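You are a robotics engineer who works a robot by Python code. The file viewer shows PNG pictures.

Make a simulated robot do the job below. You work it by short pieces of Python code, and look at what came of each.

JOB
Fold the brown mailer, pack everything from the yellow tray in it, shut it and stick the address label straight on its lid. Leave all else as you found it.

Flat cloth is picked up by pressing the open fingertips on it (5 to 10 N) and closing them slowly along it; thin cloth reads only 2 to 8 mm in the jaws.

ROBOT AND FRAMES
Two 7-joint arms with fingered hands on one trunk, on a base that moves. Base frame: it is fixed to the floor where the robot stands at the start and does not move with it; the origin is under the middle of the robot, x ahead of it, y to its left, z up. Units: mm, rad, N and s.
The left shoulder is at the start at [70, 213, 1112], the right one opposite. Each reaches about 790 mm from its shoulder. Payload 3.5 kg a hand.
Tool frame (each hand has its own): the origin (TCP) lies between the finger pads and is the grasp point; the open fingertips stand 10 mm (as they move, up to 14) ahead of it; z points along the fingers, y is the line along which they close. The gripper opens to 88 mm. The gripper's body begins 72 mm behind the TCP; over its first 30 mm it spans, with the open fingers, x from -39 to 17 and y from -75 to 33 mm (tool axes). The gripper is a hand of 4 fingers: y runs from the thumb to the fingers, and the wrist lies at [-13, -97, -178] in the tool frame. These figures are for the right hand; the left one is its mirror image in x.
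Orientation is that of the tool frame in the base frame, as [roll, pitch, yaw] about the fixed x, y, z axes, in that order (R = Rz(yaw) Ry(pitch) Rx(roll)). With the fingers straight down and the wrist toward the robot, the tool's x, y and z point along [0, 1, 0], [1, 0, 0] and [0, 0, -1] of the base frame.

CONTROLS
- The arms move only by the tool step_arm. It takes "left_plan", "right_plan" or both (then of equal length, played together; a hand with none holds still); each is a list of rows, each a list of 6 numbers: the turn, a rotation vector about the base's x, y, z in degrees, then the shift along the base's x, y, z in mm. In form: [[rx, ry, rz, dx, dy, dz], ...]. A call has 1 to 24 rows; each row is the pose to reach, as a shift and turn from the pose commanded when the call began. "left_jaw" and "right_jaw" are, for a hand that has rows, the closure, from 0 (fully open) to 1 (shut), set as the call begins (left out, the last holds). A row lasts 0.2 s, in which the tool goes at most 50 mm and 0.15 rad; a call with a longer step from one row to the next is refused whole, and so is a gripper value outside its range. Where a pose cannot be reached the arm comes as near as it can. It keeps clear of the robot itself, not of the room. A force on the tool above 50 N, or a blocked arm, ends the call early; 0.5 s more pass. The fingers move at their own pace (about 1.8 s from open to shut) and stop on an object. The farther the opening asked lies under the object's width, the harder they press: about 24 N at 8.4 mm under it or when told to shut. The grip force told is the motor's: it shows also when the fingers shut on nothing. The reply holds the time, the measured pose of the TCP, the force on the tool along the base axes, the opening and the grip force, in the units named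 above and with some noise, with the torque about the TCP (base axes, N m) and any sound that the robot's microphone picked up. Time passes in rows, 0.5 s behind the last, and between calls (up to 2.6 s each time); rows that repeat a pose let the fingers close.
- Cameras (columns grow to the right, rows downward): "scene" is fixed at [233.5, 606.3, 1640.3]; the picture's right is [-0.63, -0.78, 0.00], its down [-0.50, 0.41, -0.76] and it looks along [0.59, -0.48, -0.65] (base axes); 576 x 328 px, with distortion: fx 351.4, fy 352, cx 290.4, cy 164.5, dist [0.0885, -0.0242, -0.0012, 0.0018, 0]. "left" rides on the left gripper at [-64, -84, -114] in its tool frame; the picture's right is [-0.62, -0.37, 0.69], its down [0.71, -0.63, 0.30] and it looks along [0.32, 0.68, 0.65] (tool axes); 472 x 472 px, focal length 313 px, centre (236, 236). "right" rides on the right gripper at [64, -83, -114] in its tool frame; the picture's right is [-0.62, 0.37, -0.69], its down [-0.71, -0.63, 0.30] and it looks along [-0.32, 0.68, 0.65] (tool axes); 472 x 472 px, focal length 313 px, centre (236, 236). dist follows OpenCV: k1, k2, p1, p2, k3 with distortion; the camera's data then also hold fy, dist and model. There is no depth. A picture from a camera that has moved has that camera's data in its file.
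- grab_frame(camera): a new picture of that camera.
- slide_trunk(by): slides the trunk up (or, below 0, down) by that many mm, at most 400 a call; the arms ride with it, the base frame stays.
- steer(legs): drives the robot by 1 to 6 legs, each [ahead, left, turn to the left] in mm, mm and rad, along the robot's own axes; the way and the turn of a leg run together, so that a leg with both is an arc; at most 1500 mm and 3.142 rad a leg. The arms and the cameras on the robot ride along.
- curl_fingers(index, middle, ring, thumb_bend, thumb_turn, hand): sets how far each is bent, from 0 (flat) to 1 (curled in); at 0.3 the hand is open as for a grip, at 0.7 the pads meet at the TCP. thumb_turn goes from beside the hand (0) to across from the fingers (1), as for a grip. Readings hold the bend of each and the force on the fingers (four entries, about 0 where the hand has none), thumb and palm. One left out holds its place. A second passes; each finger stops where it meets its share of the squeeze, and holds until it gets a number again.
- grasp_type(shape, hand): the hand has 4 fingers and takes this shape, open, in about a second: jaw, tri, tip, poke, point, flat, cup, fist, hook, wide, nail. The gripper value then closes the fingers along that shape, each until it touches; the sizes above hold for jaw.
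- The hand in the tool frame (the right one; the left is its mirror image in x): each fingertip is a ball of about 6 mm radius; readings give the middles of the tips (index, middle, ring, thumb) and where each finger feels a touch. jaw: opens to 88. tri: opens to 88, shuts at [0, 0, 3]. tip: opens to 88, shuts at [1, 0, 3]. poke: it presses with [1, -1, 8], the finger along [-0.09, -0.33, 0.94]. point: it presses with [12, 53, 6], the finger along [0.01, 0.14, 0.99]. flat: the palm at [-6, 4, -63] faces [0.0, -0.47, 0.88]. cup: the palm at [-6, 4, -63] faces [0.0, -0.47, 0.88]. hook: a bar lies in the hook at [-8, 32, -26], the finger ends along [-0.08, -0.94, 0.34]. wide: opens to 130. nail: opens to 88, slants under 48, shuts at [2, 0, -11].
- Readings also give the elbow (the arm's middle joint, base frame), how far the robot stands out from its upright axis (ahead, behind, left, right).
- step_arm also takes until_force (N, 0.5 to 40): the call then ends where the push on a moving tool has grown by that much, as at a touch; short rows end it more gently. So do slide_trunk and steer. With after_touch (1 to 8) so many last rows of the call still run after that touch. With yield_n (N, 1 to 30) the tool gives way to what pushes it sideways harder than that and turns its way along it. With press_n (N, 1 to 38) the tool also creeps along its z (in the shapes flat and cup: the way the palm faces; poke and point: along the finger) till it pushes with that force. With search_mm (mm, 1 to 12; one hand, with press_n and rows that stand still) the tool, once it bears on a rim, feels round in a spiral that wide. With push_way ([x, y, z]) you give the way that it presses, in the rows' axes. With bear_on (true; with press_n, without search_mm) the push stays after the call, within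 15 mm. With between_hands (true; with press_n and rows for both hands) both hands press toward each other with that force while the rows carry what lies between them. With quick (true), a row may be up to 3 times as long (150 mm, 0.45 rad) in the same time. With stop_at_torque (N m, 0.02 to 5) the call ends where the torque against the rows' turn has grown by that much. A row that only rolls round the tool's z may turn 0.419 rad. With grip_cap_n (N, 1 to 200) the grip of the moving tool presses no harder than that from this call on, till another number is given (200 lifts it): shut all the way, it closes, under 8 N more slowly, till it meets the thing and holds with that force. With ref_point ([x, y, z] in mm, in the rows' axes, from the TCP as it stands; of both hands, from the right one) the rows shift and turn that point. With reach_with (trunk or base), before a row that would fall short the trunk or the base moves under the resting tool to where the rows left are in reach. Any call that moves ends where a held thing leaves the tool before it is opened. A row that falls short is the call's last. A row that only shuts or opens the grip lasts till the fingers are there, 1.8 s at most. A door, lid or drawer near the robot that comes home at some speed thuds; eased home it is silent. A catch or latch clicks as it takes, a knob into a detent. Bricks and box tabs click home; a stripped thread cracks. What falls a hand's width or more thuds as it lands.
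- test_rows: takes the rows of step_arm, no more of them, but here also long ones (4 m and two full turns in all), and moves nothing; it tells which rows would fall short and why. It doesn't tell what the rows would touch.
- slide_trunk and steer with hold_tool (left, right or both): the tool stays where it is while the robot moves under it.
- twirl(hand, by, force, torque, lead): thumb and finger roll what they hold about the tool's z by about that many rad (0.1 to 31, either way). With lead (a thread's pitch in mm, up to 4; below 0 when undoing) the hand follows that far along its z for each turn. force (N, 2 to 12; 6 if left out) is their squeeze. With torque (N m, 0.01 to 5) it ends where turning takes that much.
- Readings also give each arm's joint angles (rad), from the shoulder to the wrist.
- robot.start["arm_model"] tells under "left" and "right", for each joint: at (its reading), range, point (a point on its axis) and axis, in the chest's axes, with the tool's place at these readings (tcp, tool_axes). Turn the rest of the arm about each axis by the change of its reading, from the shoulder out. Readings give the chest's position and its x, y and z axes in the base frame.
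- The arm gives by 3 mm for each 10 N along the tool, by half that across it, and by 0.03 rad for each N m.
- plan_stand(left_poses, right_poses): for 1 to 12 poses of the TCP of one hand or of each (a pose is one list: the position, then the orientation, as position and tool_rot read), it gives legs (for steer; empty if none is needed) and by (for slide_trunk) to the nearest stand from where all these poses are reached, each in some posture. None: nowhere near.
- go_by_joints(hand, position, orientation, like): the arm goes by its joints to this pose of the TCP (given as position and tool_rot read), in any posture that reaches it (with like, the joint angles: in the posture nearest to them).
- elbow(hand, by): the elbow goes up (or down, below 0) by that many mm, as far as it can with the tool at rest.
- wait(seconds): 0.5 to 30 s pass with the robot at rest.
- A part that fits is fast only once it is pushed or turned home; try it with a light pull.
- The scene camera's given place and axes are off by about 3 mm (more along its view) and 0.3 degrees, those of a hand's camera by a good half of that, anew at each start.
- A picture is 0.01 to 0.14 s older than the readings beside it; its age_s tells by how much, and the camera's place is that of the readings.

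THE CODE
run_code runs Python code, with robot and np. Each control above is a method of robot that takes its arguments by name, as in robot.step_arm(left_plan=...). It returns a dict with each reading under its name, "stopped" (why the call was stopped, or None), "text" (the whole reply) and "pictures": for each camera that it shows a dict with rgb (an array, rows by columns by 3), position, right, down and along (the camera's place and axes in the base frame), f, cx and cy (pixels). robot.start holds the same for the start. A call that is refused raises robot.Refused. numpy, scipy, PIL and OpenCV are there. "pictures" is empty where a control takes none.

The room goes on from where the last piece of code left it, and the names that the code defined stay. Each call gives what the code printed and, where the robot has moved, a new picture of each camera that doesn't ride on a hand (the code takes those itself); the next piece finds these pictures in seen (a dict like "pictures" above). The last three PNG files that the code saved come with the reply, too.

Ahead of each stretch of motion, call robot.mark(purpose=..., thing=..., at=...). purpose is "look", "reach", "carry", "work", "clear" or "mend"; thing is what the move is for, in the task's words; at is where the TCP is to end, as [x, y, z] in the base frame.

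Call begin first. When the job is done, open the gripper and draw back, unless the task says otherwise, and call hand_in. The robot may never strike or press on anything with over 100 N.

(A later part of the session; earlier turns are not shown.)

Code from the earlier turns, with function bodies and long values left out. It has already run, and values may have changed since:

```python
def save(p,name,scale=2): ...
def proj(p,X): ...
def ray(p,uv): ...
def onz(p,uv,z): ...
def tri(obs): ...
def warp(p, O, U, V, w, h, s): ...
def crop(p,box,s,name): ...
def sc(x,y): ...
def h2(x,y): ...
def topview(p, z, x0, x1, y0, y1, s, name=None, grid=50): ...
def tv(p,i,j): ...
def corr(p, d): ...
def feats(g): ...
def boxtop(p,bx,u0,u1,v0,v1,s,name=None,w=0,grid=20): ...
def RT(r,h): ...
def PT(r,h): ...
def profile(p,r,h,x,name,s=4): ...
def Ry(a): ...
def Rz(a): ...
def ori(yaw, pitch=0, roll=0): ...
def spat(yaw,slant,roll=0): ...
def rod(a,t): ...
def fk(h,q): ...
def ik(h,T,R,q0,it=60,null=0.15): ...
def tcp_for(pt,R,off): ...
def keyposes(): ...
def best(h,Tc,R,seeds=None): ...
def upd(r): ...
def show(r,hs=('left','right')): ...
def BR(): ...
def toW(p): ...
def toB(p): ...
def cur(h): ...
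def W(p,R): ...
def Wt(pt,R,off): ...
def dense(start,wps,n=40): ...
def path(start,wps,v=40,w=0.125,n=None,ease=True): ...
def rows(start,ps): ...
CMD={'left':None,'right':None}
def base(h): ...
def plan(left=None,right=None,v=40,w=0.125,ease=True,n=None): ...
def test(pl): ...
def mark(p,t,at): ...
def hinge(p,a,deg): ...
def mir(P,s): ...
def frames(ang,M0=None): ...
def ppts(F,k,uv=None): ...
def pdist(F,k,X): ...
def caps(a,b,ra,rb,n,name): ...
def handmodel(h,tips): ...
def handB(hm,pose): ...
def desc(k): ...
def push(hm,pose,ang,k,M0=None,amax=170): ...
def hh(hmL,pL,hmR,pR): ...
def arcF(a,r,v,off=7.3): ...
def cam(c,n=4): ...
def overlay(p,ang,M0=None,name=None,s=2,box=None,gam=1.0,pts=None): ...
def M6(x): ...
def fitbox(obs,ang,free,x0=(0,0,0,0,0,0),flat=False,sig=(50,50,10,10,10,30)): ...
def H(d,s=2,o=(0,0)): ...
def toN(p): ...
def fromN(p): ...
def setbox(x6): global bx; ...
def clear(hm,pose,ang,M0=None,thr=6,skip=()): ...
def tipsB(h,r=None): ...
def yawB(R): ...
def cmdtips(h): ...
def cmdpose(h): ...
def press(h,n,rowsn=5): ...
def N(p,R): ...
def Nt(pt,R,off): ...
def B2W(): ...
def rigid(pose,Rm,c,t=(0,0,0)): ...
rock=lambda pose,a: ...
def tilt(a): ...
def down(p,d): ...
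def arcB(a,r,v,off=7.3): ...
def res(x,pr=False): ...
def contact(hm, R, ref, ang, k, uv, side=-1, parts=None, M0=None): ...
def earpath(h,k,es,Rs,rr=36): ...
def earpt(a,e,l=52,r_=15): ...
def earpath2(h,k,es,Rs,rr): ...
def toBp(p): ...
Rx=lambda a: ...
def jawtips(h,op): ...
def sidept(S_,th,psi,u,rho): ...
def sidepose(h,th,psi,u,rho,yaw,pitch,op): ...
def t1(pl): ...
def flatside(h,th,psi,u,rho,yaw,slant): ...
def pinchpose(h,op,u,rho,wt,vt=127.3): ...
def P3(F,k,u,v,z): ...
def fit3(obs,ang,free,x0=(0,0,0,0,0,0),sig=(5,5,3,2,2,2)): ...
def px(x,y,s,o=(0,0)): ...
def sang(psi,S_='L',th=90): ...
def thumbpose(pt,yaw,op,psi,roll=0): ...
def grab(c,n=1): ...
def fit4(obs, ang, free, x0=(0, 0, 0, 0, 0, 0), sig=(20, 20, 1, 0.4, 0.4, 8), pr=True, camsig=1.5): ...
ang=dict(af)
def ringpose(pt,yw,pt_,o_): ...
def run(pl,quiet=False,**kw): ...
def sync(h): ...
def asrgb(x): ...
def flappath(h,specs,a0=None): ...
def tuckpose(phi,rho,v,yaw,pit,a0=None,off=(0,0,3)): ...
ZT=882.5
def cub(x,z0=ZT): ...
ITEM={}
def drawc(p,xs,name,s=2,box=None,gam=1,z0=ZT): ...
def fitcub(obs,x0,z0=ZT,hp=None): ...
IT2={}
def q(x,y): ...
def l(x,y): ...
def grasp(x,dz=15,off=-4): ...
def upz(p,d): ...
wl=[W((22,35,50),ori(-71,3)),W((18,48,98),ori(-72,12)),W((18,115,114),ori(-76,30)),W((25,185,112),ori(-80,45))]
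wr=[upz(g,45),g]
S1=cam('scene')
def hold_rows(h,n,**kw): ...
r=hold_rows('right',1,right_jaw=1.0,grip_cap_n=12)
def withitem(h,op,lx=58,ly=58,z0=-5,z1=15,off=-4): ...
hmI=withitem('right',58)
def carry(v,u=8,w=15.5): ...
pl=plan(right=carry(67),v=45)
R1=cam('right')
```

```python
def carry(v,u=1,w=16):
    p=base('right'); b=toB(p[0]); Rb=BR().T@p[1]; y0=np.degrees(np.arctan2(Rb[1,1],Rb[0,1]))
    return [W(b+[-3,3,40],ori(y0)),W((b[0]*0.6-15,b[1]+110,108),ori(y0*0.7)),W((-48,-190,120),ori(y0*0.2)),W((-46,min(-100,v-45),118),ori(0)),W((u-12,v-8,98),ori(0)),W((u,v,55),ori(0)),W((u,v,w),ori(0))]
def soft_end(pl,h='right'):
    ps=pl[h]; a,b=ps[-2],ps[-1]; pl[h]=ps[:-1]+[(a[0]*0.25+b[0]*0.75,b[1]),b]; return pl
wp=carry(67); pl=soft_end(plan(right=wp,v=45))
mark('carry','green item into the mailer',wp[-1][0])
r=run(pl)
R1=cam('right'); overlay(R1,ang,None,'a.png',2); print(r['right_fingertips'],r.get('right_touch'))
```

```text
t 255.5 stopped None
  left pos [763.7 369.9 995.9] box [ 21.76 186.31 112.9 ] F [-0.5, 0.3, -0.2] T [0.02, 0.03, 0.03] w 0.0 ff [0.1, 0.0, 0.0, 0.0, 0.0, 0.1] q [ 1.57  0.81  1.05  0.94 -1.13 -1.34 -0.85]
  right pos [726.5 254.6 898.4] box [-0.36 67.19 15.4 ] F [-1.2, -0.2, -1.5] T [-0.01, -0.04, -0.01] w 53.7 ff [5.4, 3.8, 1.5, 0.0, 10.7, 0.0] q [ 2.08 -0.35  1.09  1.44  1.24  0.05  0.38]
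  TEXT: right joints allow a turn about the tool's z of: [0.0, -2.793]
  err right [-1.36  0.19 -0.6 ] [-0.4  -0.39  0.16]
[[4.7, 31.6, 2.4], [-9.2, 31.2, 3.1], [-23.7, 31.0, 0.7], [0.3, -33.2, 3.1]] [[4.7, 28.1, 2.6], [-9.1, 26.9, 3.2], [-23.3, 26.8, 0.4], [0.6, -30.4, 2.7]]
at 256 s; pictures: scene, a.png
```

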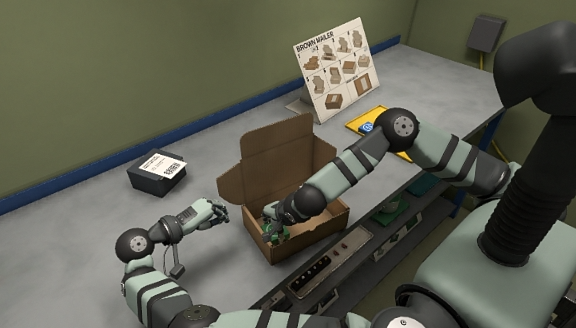

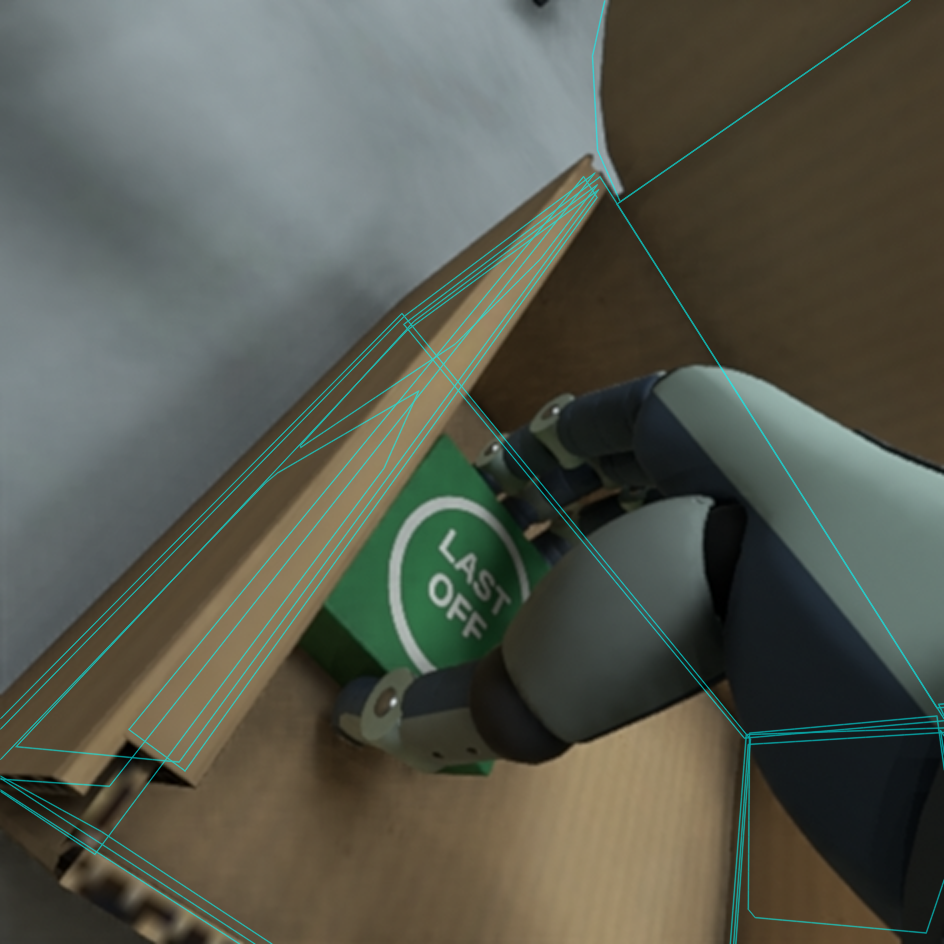

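```python
hmO=handmodel('right',jawtips('right',78))
def back(g):
    p=base('right'); b=toB(p[0]); t=toB(g[0]); Rb=BR().T@g[1]; y0=np.degrees(np.arctan2(Rb[1,1],Rb[0,1]))
    return [W((b[0]-2,b[1],50),ori(0)),W((b[0]-16,b[1]-8,92),ori(0)),W((-52,min(-100,b[1]-45),112),ori(0)),W((-52,-190,114),ori(y0*0.2)),W((t[0]*0.65-15,t[1]+115,100),ori(y0*0.7)),W(t+[-3,3,45],ori(y0)),g]
g=grasp(IT2['white'],16)
pl=soft_end(plan(right=back(g),v=45)); pl['right']=[base('right')]*2+pl['right']
for i,p in enumerate(pl['right']): print(i,toB(p[0]).round(0),clear(hmO,p,ang,thr=12,skip=('bench',)))
print(t1(pl))
```

```text
0 [ 1. 67. 16.] ['base:middle 6@(46,58)']
1 [ 1. 67. 16.] ['base:middle 6@(46,58)']
2 [-0. 67. 41.] []
3 [-10.  62.  83.] []
4 [-29.  30. 102.] []
5 [-40. -13. 107.] []
6 [-48. -57. 110.] []
7 [ -52. -101.  112.] []
8 [ -54. -146.  113.] []
9 [ -52. -190.  114.] []
10 [ -40. -233.  114.] []
11 [ -18. -272.  113.] []
12 [  10. -307.  111.] []
13 [  40. -339.  109.] []
14 [  72. -371.  106.] []
15 [ 103. -403.  104.] []
16 [ 132. -436.  100.] []
17 [ 160. -471.   95.] []
18 [ 187. -505.   87.] []
19 [ 214. -538.   73.] []
20 [ 226. -551.   36.] []
21 [ 226. -551.   21.] []
22 [ 226. -551.   16.] []
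(23, 'every row is in reach')
at 256 s; pictures: scene
```

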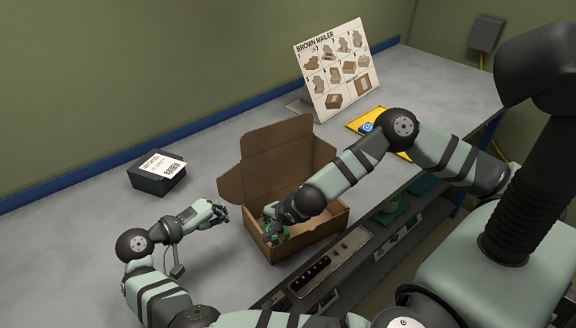

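```python
def back(g):
    p=base('right'); b=toB(p[0]); t=toB(g[0]); Rb=BR().T@g[1]; y0=np.degrees(np.arctan2(Rb[1,1],Rb[0,1]))
    return [W((b[0]-2,b[1],50),ori(0)),W((b[0]-16,b[1]-8,92),ori(0)),W((-52,min(-100,b[1]-45),112),ori(0)),W((-50,-190,114),ori(y0*0.2)),W((t[0]*0.65-10,t[1]+115,106),ori(y0*0.7)),W(t+[-4,4,58],ori(y0)),g]
mark('clear','green item',base('right')[0])
r=hold_rows('right',1,right_jaw=0.12)
pl=soft_end(plan(right=back(g),v=45))
mark('reach','white item in the yellow tray',g[0])
r=run(pl)
R1=cam('right'); drawc(R1,[IT2['white'],IT2['blue']],'a.png',2)
S1=cam('scene'); overlay(S1,ang,None,'b.png',4,(200,80,460,280),0.7)
```

```text
t 256.9 stopped None
  right pos [726.6 254.7 898.7] box [-0.27 67.3  15.7 ] F [0.1, -0.3, -0.6] T [0.0, -0.01, 0.0] w 78.9 ff [0.1, 0.1, 0.0, 0.0, 0.0, 0.0] q [ 2.08 -0.35  1.09  1.44  1.24  0.05  0.38]
  TEXT: right joints allow a turn about the tool's z of: [0.0, -2.793]
t 262.2 stopped None
  left pos [765.7 367.7 995.7] box [ 24.03 184.38 112.7 ] F [-0.4, 0.4, 0.0] T [-0.01, -0.01, 0.02] w 0.0 ff [0.0, 0.0, 0.0, 0.0, 0.0, 0.1] q [ 1.57  0.81  1.05  0.94 -1.12 -1.34 -0.85]
  right pos [ 870.8 -386.5  896.6] box [ 224.91 -550.13   13.6 ] F [0.1, -0.9, -0.7] T [-0.03, 0.0, -0.02] w 78.7 ff [0.0, 0.0, 0.1, 0.0, 0.0, 0.1] q [ 2.05  0.96  0.62  1.    0.6  -0.24 -1.03]
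  TEXT: right joints allow a turn about the tool's z of: [0.873, -0.698]
  err right [-1.39  1.34 -1.9 ] [-0.08 -0.55  0.4 ]
at 262 s; pictures: scene, a.png, b.png
```

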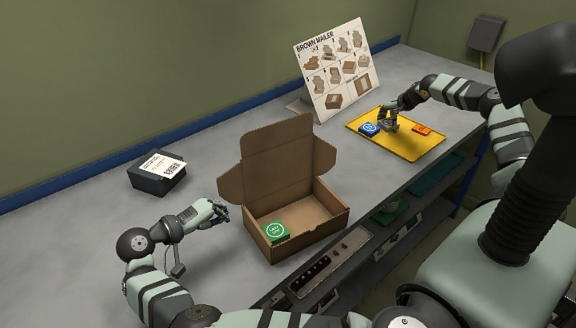

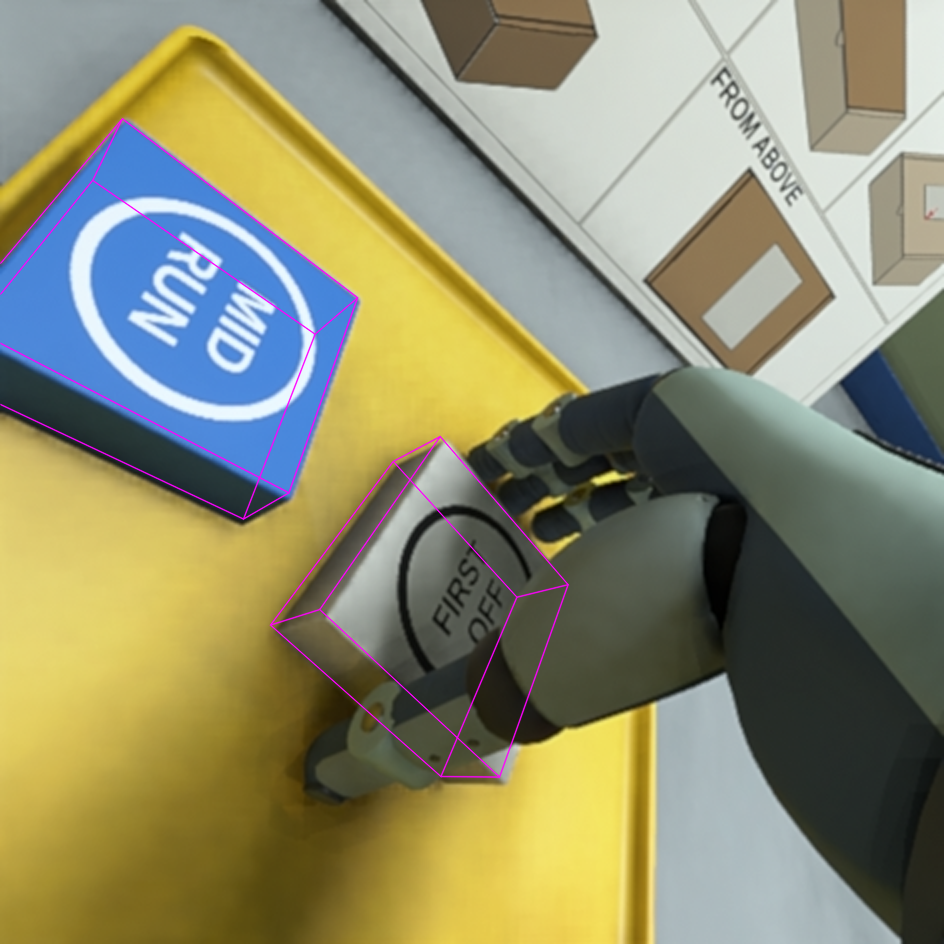

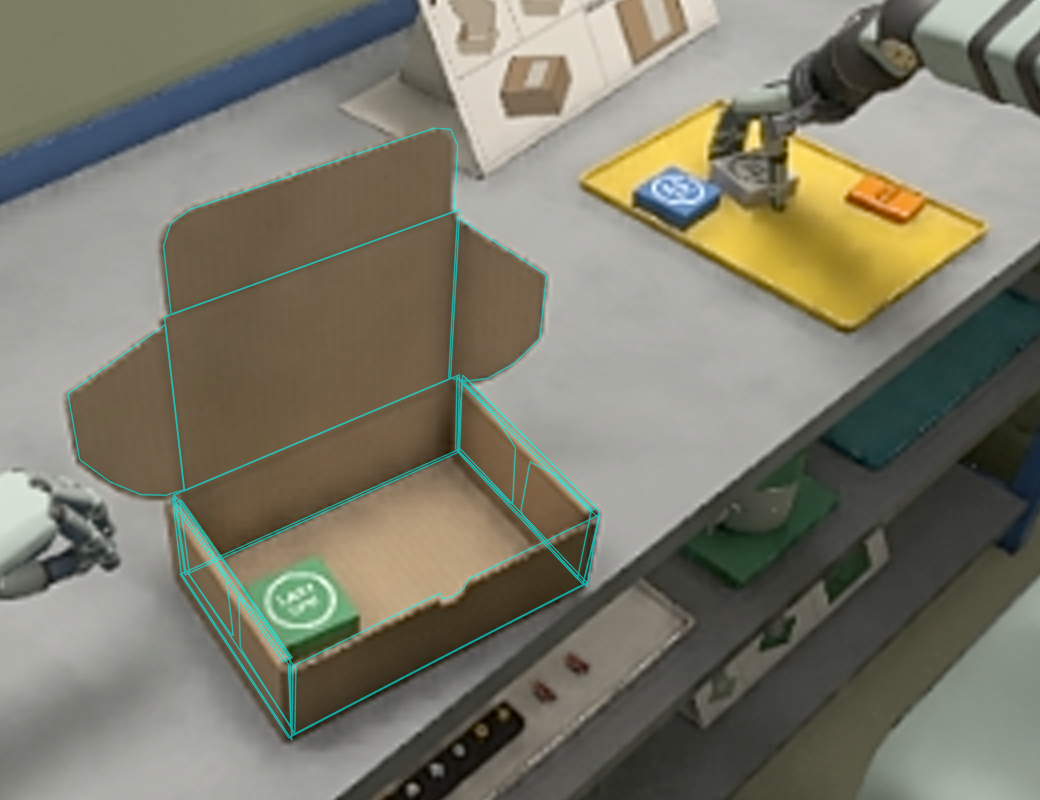

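```python
CARD2=cam('right',8)
r=hold_rows('right',1,right_jaw=1.0,grip_cap_n=12)
assert 50<r['right_gripper_width']<60
def carry(v,u=1,w=15.5):
    p=base('right'); b=toB(p[0]); Rb=BR().T@p[1]; y0=np.degrees(np.arctan2(Rb[1,1],Rb[0,1]))
    return [W(b+[-3,3,48],ori(y0)),W((b[0]*0.6-15,b[1]+110,108),ori(y0*0.7)),W((-50,-190,120),ori(y0*0.2)),W((-48,min(-100,v-45),118),ori(0)),W((u-12,v-8,98),ori(0)),W((u,v,55),ori(0)),W((u,v,w),ori(0))]
wp=carry(5.5); pl=soft_end(plan(right=wp,v=45))
bad=[(i,toB(p[0]).round(0),clear(hmI,p,ang,thr=10,skip=('bench','base'))) for i,p in enumerate(pl['right']) if clear(hmI,p,ang,thr=10,skip=('bench','base'))]
print(bad); assert not bad
mark('carry','white item into the mailer',wp[-1][0])
r=run(pl)
R1=cam('right'); overlay(R1,ang,None,'a.png',2); print(r['right_fingertips'],r.get('right_touch'))
```

```text
t 264.3 stopped None
  right pos [ 870.8 -386.7  896.5] box [ 224.94 -550.33   13.5 ] F [0.0, 0.8, -0.5] T [-0.01, 0.0, -0.05] w 53.3 ff [6.2, 2.9, 1.9, 0.0, 10.9, 0.0] q [ 2.05  0.96  0.62  0.99  0.6  -0.24 -1.03]
  TEXT: right joints allow a turn about the tool's z of: [0.873, -0.698]
[]
t 269.5 stopped None
  left pos [764.9 370.6 995.1] box [ 22.86 187.15 112.1 ] F [0.9, 0.8, 0.4] T [0.03, -0.02, -0.02] w 0.0 ff [0.0, 0.0, 0.1, 0.1, 0.0, 0.0] q [ 1.57  0.81  1.05  0.94 -1.13 -1.34 -0.85]
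  right pos [720.8 193.3 898.1] box [ 1.85  5.66 15.1 ] F [0.3, -0.4, -1.8] T [-0.03, -0.01, 0.0] w 53.3 ff [5.7, 3.3, 1.8, 0.1, 10.8, 0.1] q [ 2.21 -0.2   0.99  1.76  1.1   0.07  0.52]
  TEXT: right joints allow a turn about the tool's z of: [0.349, -3.665]
  err right [ 0.85  0.16 -0.4 ] [ 0.06 -0.45  0.27]
[[4.5, 29.0, 4.0], [-9.3, 29.7, 3.3], [-23.5, 28.8, 0.3], [-0.5, -36.5, 3.0]] [[5.5, 25.9, 3.1], [-9.5, 25.6, 2.9], [-24.4, 26.3, 0.0], [0.4, -32.2, 2.8]]
at 270 s; pictures: scene, a.png
```

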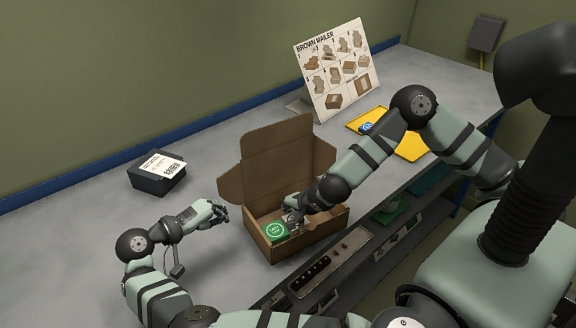

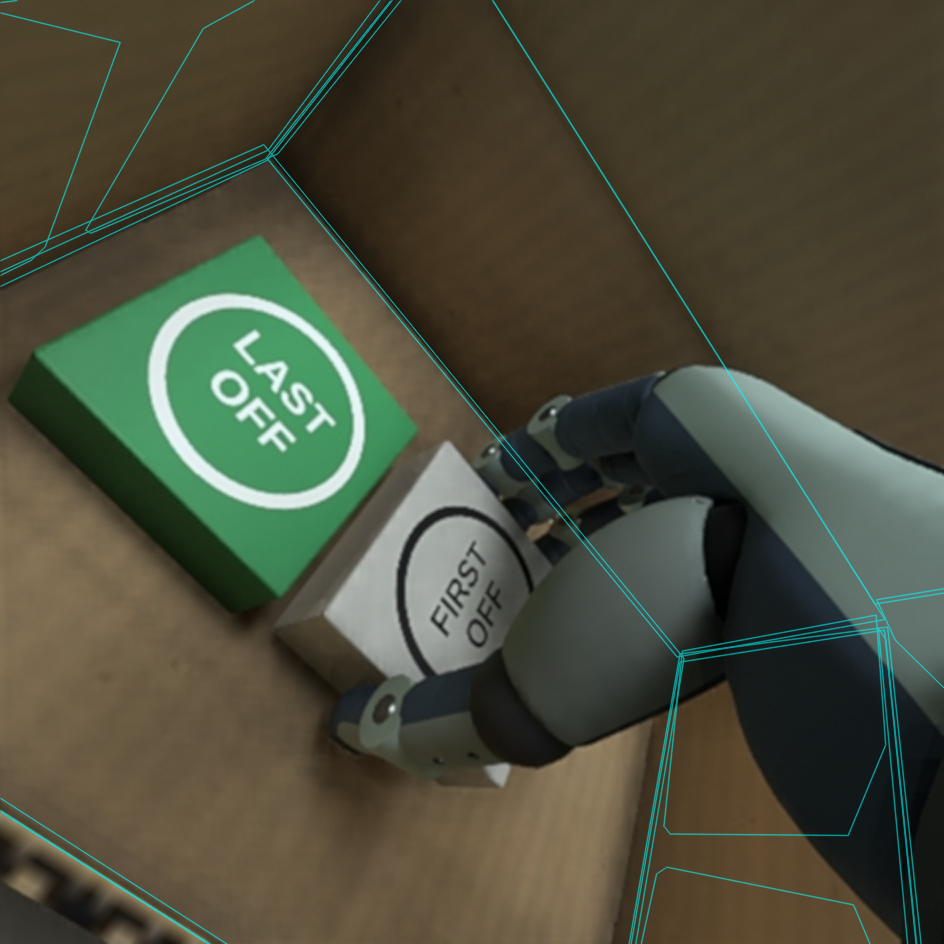

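```python
g=grasp(IT2['blue'],16.5); g=(g[0]+[1,-1,0],g[1])
pl=soft_end(plan(right=back(g),v=45))
bad=[(i,toB(p[0]).round(0),clear(hmO,p,ang,thr=8,skip=('bench','base'))) for i,p in enumerate(pl['right']) if clear(hmO,p,ang,thr=8,skip=('bench','base'))]
print(bad,t1(pl)); assert not bad
mark('clear','white item',base('right')[0])
r=hold_rows('right',1,right_jaw=0.12)
mark('reach','blue item in the yellow tray',g[0])
r=run(pl)
R1=cam('right'); drawc(R1,[IT2['blue']],'a.png',2)
S1=cam('scene'); overlay(S1,ang,None,'b.png',4,(200,80,460,280),0.7)
```

```text
[] (19, 'every row is in reach')
t 271.0 stopped None
  right pos [720.2 192.3 897.6] box [ 1.38  4.6  14.6 ] F [0.4, 0.7, 0.4] T [-0.02, 0.02, 0.01] w 75.8 ff [0.0, 0.0, 0.0, 0.1, 0.0, 0.0] q [ 2.21 -0.2   0.98  1.76  1.1   0.07  0.52]
  TEXT: right joints allow a turn about the tool's z of: [0.349, -3.665]
t 276.0 stopped None
  left pos [764.4 368.8 995.6] box [ 22.6 185.3 112.6] F [0.5, 1.0, -0.1] T [0.02, -0.01, 0.01] w 0.0 ff [0.1, 0.0, 0.0, 0.0, 0.1, 0.0] q [ 1.56  0.81  1.05  0.94 -1.12 -1.34 -0.85]
  right pos [ 896.2 -306.5  900.2] box [ 239.85 -467.54   17.2 ] F [-0.9, 0.1, -0.2] T [0.03, 0.02, -0.04] w 75.2 ff [0.1, 0.0, 0.0, 0.0, 0.1, 0.0] q [ 2.01  0.89  0.69  1.03  0.54 -0.36 -1.21]
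  TEXT: right joints allow a turn about the tool's z of: [1.222, -0.524]
  err right [1.93 0.12 1.2 ] [-0.26 -0.29  0.09]
at 276 s; pictures: scene, a.png, b.png
```

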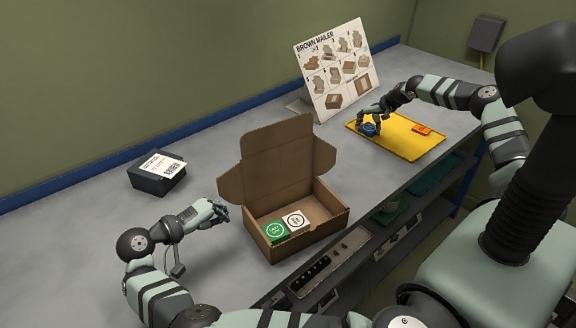

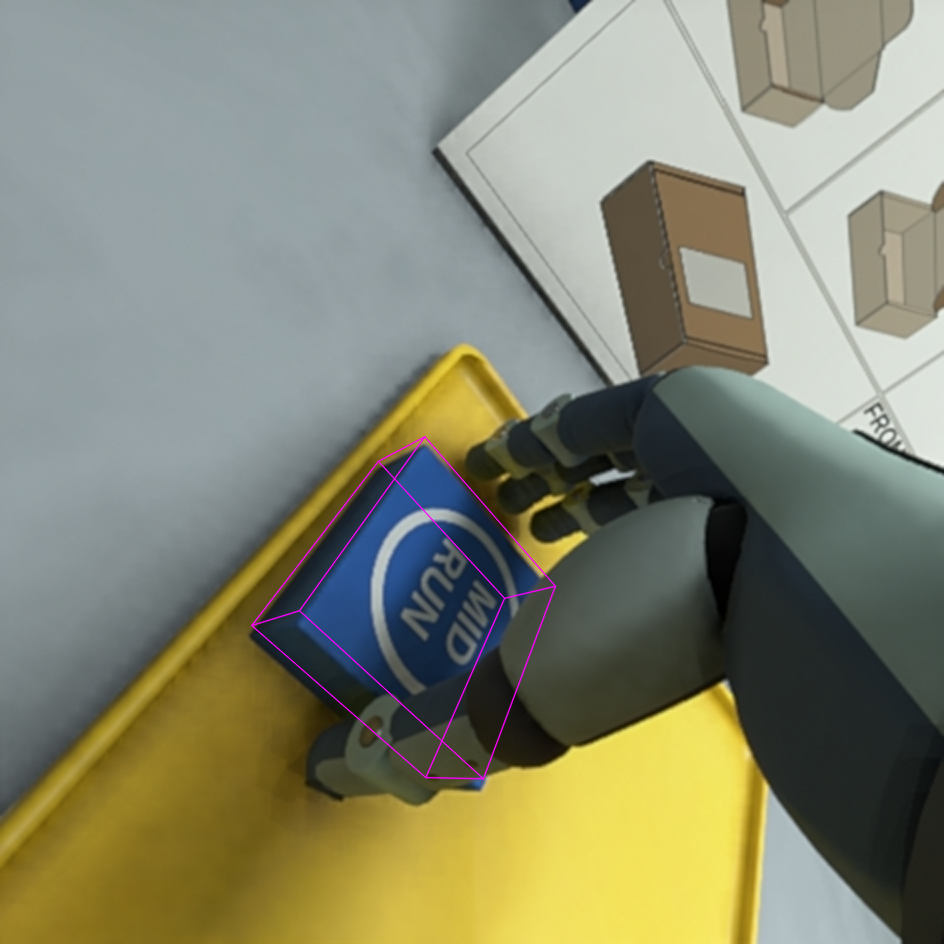

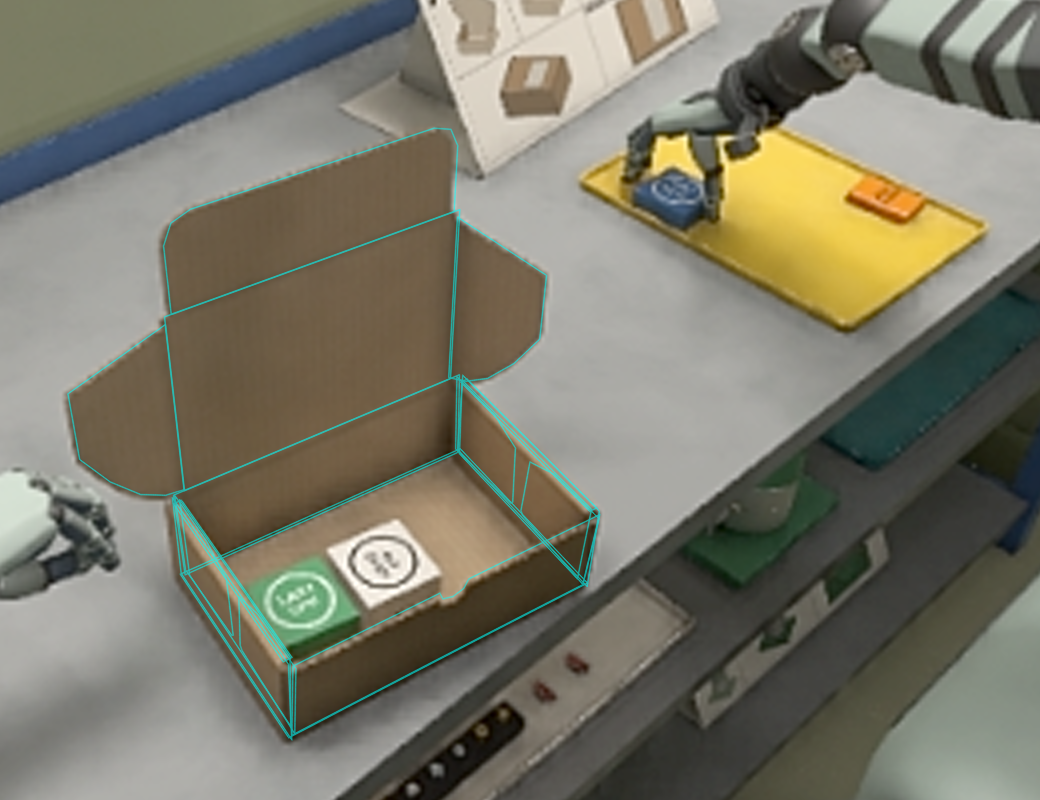

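```python
CARD3=cam('right',8)
p=base('right'); r=run({'right':[(p[0]+[-2,0,-2.5],p[1])]*4},right_jaw=1.0,grip_cap_n=12)
print(r['right_gripper_width'])
if r['right_gripper_width']>57: r=hold_rows('right',2)
assert 50<r['right_gripper_width']<58
wp=carry(-60.5,w=16.3); wp[3]=W((-46,-105,118),ori(0)); wp[4]=W((-14,-63,100),ori(0)); pl=soft_end(plan(right=wp,v=45))
bad=[(i,toB(p[0]).round(0),clear(hmI,p,ang,thr=9,skip=('bench','base'))) for i,p in enumerate(pl['right']) if clear(hmI,p,ang,thr=9,skip=('bench','base'))]
print(bad); assert not bad
mark('carry','blue item into the mailer',wp[-1][0])
r=run(pl)
R1=cam('right'); overlay(R1,ang,None,'a.png',2); print(r['right_fingertips'],r.get('right_touch'))
```

```text
t 277.3 stopped None
  left pos [764.4 368.8 995.5] box [ 22.6 185.3 112.5] F [0.4, -0.4, -1.0] T [0.03, -0.01, 0.03] w 0.0 ff [0.0, 0.0, 0.0, 0.0, 0.0, 0.0] q [ 1.56  0.81  1.05  0.94 -1.13 -1.34 -0.85]
  right pos [ 892.8 -306.4  897.5] box [ 236.47 -467.87   14.5 ] F [0.3, 0.4, -0.5] T [0.02, -0.03, 0.0] w 55.5 ff [0.8, 0.0, 0.3, 0.1, 0.7, 0.0] q [ 2.01  0.9   0.69  1.04  0.54 -0.35 -1.21]
  TEXT: right joints allow a turn about the tool's z of: [1.222, -0.524]
  err right [0.52 0.04 1.  ] [-0.26 -0.29  0.09]
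55.5
[]
t 282.1 stopped None
  left pos [764.2 370.5 995.4] box [ 22.18 186.97 112.4 ] F [-0.1, -0.8, 0.2] T [-0.06, 0.02, -0.03] w 0.0 ff [0.1, 0.0, 0.1, 0.1, 0.1, 0.1] q [ 1.56  0.81  1.05  0.94 -1.12 -1.34 -0.85]
  right pos [710.5 126.8 900.1] box [  0.15 -61.61  17.1 ] F [-0.1, -0.3, -1.0] T [0.01, -0.02, 0.02] w 51.7 ff [6.4, 3.6, 1.9, 0.0, 11.9, 0.0] q [ 2.23 -0.01  0.97  2.    1.12  0.18  0.53]
  TEXT: right joints allow a turn about the tool's z of: [0.873, -3.665]
  err right [-0.85 -1.11  0.8 ] [-0.09 -0.25  0.16]
[[5.0, 31.1, 3.3], [-9.4, 31.2, 2.8], [-23.3, 30.7, -0.3], [0.1, -33.6, 1.7]] [[4.2, 28.3, 3.1], [-9.2, 28.8, 3.2], [-23.1, 27.1, -0.7], [0.5, -29.6, 2.3]]
at 282 s; pictures: scene, a.png
```

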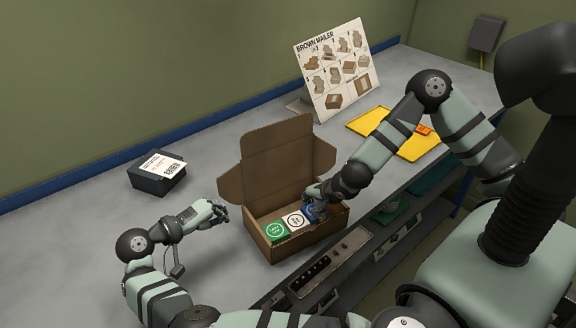

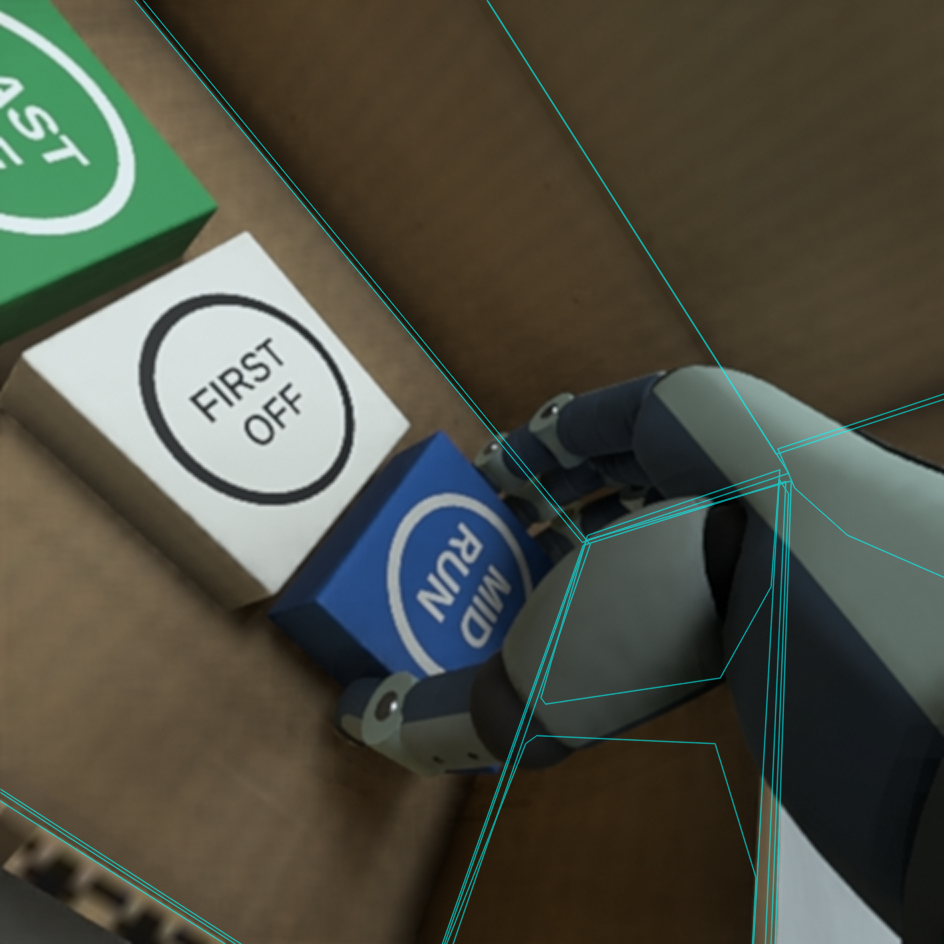

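```python
xo=np.array(ITEM['orange'],float); xo[:2]+=[2,-4]
g=grasp(xo,11,-5)
p=base('right'); mark('clear','blue item',p[0]+[0,0,-1.5])
r=run({'right':[(p[0]+[0,0,-1.5],p[1])]*3},right_jaw=0.12,quiet=True); print(r['right_gripper_width'],r['stopped'])
wp=back(g)[:-1]; wp[1]=W((-16,-63,92),ori(0)); wp[2]=W((-52,-105,112),ori(0)); wp[-1]=(g[0]+[0,0,52],g[1])
pl=plan(right=wp,v=45)
bad=[(i,toB(p[0]).round(0),clear(hmO,p,ang,thr=7,skip=('bench','base'))) for i,p in enumerate(pl['right']) if clear(hmO,p,ang,thr=7,skip=('bench','base'))]
print(bad,t1(pl)); assert not bad and r['right_gripper_width']>68
mark('reach','orange sachet in the yellow tray',g[0])
r=run(pl)
R1=cam('right'); drawc(R1,[xo],'a.png',2)
S1=cam('scene'); overlay(S1,ang,None,'b.png',4,(200,80,460,280),0.7)
```

```text
74.2 None
[] (17, 'every row is in reach')
t 287.2 stopped None
  left pos [764.5 368.9 995.3] box [ 22.68 185.42 112.3 ] F [-0.5, 0.5, 0.0] T [0.02, 0.01, 0.01] w 0.0 ff [0.1, 0.0, 0.0, 0.0, 0.1, 0.1] q [ 1.56  0.81  1.06  0.94 -1.12 -1.34 -0.85]
  right pos [ 770.  -459.6  946.7] box [ 134.31 -635.55   63.7 ] F [-0.5, 0.2, 0.8] T [0.02, -0.03, 0.0] w 77.5 ff [0.0, 0.0, 0.0, 0.0, 0.0, 0.0] q [ 2.29  1.23  0.7   0.88  0.92 -0.55 -1.84]
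  TEXT: right joints allow a turn about the tool's z of: [1.92, -0.524]
  err right [-4.13 -1.1   1.2 ] [-0.09 -0.16  0.36]
at 287 s; pictures: scene, a.png, b.png
```

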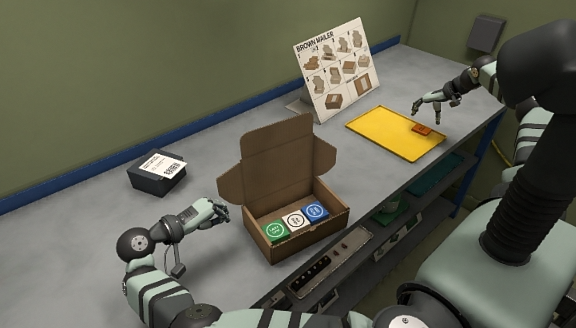

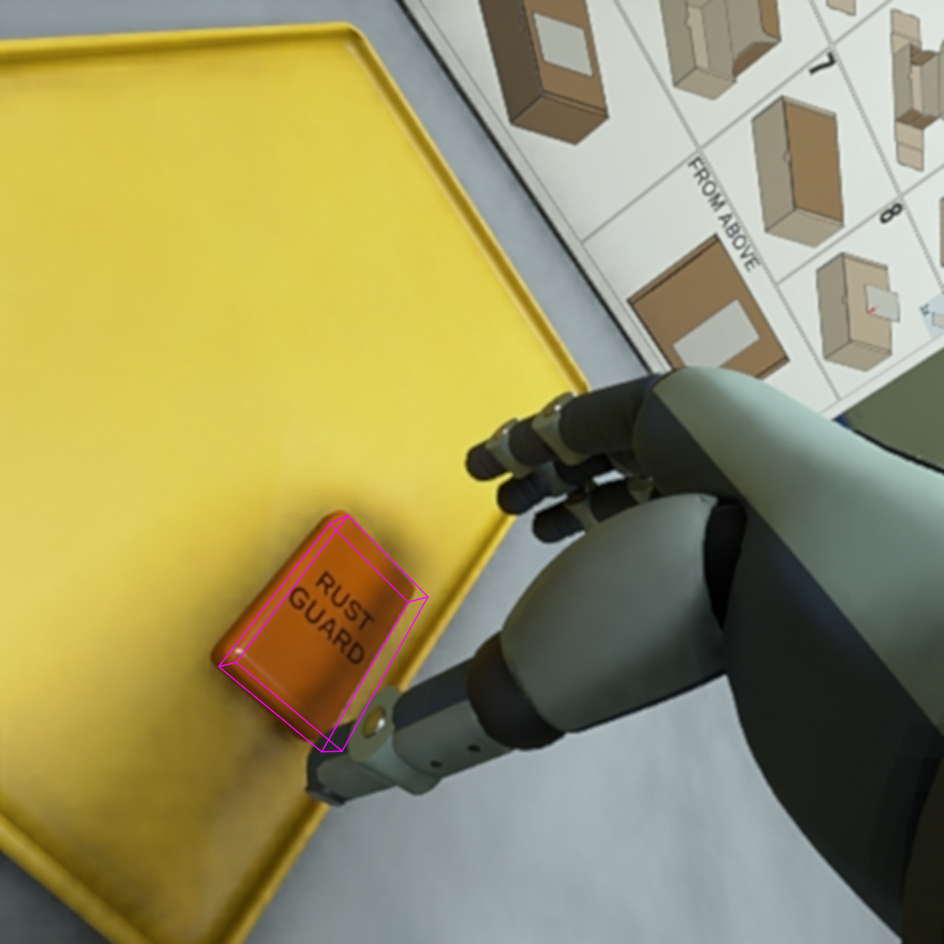

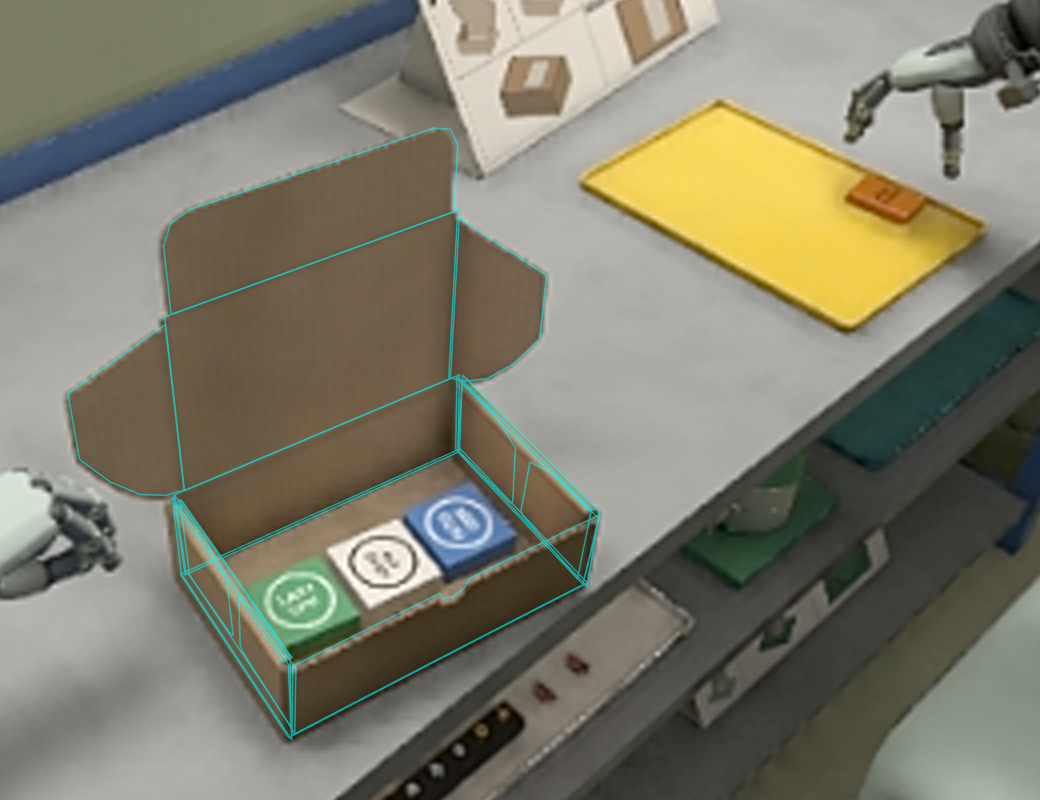

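```python
CARD4=cam('right',8)
xo[:2]=[774.5,-461]; g=grasp(xo,10.8,-4.5); g=(g[0]+[2,0,0],g[1])
pl=soft_end(plan(right=[g],v=25)); r=run(pl)
print(r['right_position'][2]-ZT)
R1=cam('right'); drawc(R1,[xo],'a.png',2)
```

```text
t 289.4 stopped None
  left pos [764.7 368.8 995. ] box [ 22.89 185.34 112.  ] F [0.1, -0.4, -0.4] T [0.01, -0.02, 0.0] w 0.0 ff [0.0, 0.0, 0.1, 0.0, 0.1, 0.0] q [ 1.56  0.81  1.06  0.94 -1.12 -1.34 -0.85]
  right pos [ 775.5 -456.   894.1] box [ 139.3  -631.27   11.1 ] F [-0.1, 1.1, 1.2] T [0.01, -0.01, 0.01] w 77.5 ff [0.1, 0.8, 0.0, 0.0, 0.1, 0.1] q [ 2.13  1.26  0.72  0.93  0.74 -0.53 -1.75]
  TEXT: right joints allow a turn about the tool's z of: [1.745, -0.524]
  err right [-0.37  0.51  0.8 ] [-0.08 -0.22  0.25]
11.600000000000023
at 289 s; pictures: scene, a.png
```

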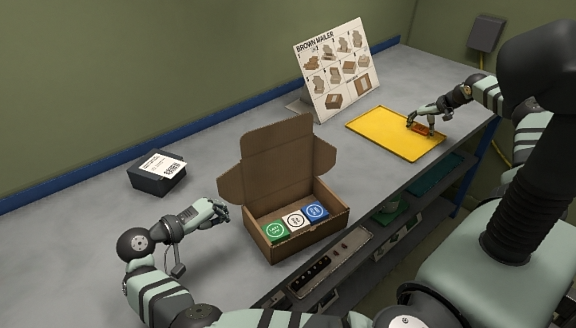

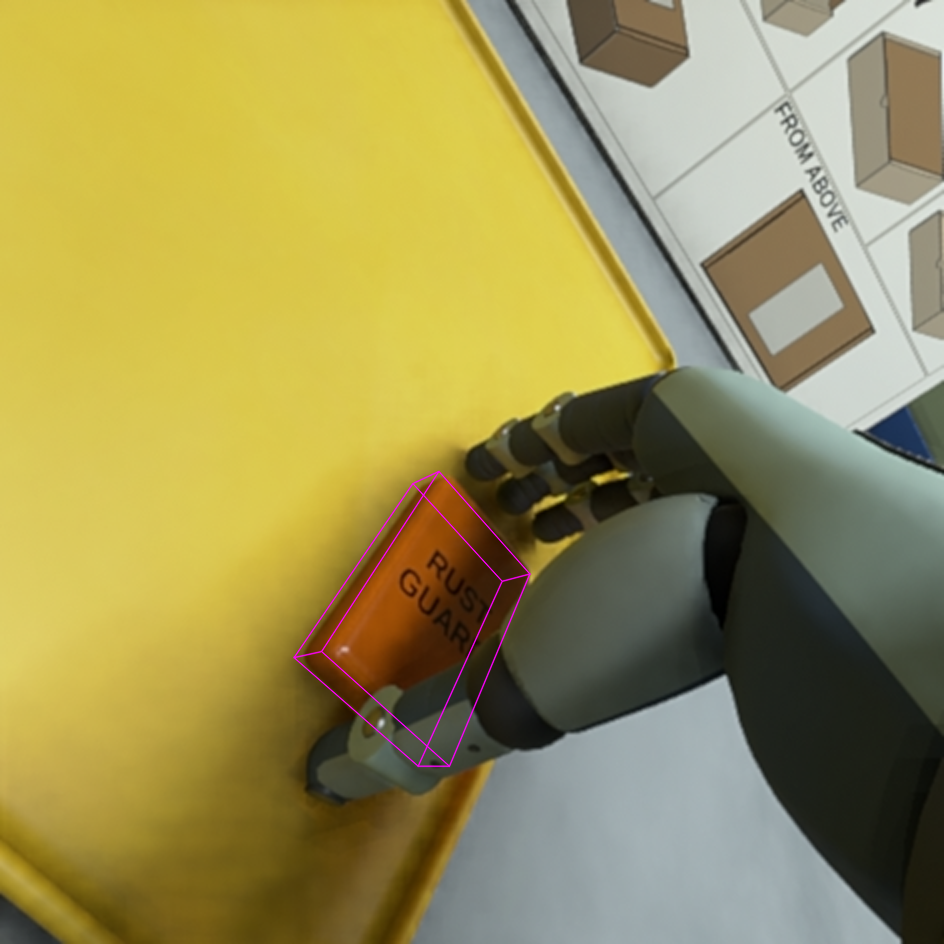

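```python
r=hold_rows('right',1,right_jaw=1.0,grip_cap_n=8)
print(r['right_fingertips'],r.get('right_touch'),r['right_grasp_force'])
R1=cam('right'); drawc(R1,[xo],'a.png',2)
```

```text
t 290.9 stopped None
  right pos [ 775.2 -455.5  894.2] box [ 138.94 -630.81   11.2 ] F [0.9, 0.1, 1.1] T [0.02, -0.02, -0.01] w 57.4 ff [0.1, 2.3, 0.3, 0.1, 1.6, 0.0] q [ 2.13  1.26  0.72  0.93  0.74 -0.53 -1.75]
  TEXT: right joints allow a turn about the tool's z of: [1.745, -0.524]
[[5.1, 33.5, 2.5], [-8.4, 31.7, 3.4], [-22.5, 31.4, -0.7], [0.2, -39.1, 3.1]] [None, [-8.6, 27.5, 6.1], None, [-0.6, -32.9, 2.7]] 8.6
at 291 s; pictures: scene, a.png
```

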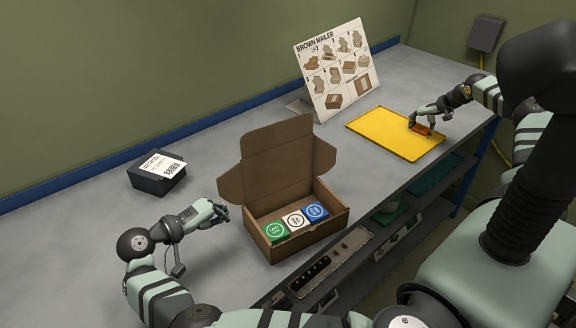

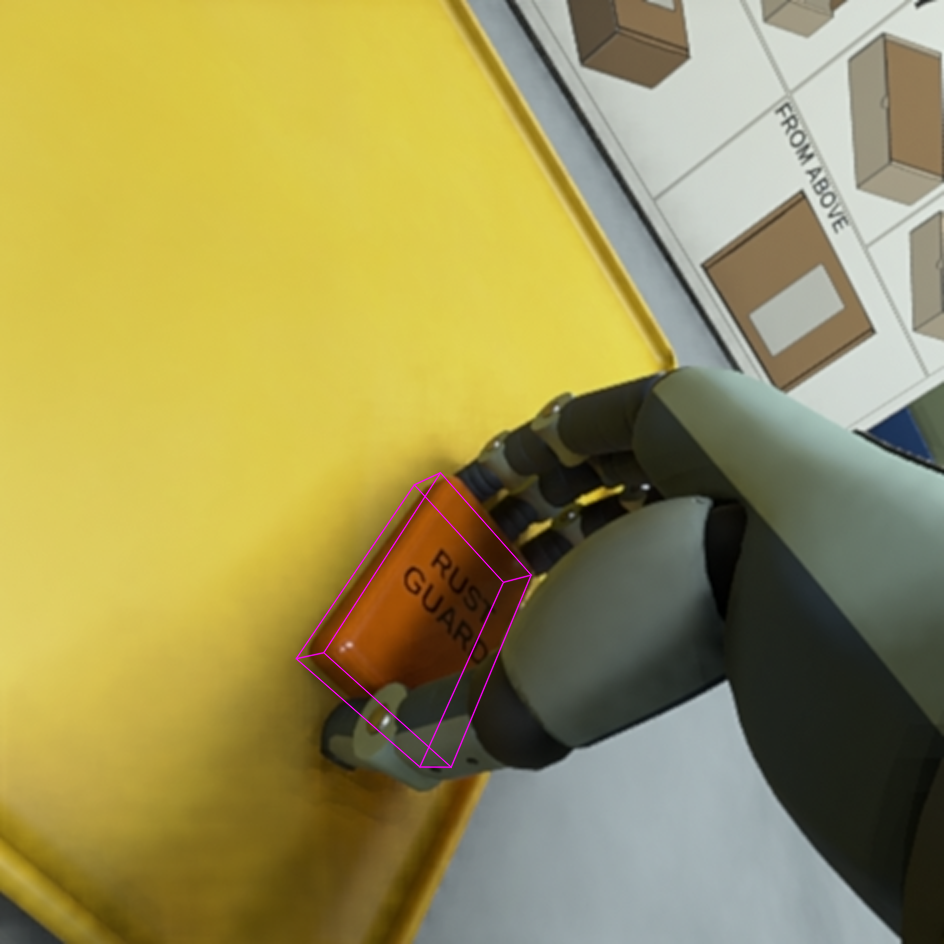

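```python
wp=carry(4,w=31); wp[-2]=W((1,4,62),ori(0)); pl=soft_end(plan(right=wp,v=42))
p=base('right'); pl['right']=[(p[0]+[0,0,5],p[1])]+pl['right']
bad=[(i,toB(p[0]).round(0),clear(hmI,p,ang,thr=9,skip=('bench','base'))) for i,p in enumerate(pl['right']) if clear(hmI,p,ang,thr=9,skip=('bench','base'))]
print(bad,t1(pl)); assert not bad
mark('carry','orange sachet into the mailer',wp[-1][0])
r=run(pl)
R1=cam('right'); overlay(R1,ang,None,'a.png',2); print(r['right_fingertips'],r.get('right_touch'))
```

```text
[] (23, 'every row is in reach')
t 296.6 stopped None
  left pos [764.  370.7 995.9] box [ 21.96 187.14 112.9 ] F [0.6, 0.7, 0.2] T [-0.04, -0.01, 0.0] w 0.0 ff [0.0, 0.0, 0.1, 0.0, 0.0, 0.1] q [ 1.57  0.81  1.05  0.94 -1.13 -1.34 -0.85]
  right pos [719.5 191.3 914.8] box [ 0.81  3.51 31.8 ] F [0.6, 0.5, -0.3] T [-0.03, -0.04, -0.03] w 54.7 ff [3.4, 3.3, 1.0, 0.0, 7.6, 0.0] q [ 2.23 -0.17  1.02  1.76  1.13  0.05  0.49]
  TEXT: right joints allow a turn about the tool's z of: [0.349, -3.665]
  err right [-0.19 -0.49  0.8 ] [-0.09 -0.25  0.33]
[[4.6, 31.5, 5.3], [-9.2, 30.9, 3.2], [-22.8, 29.8, -0.3], [0.3, -37.2, 3.7]] [[6.0, 28.5, 3.5], [-8.9, 27.2, 2.5], [-22.8, 25.9, -0.2], [0.0, -33.2, 3.0]]
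at 297 s; pictures: scene, a.png
```

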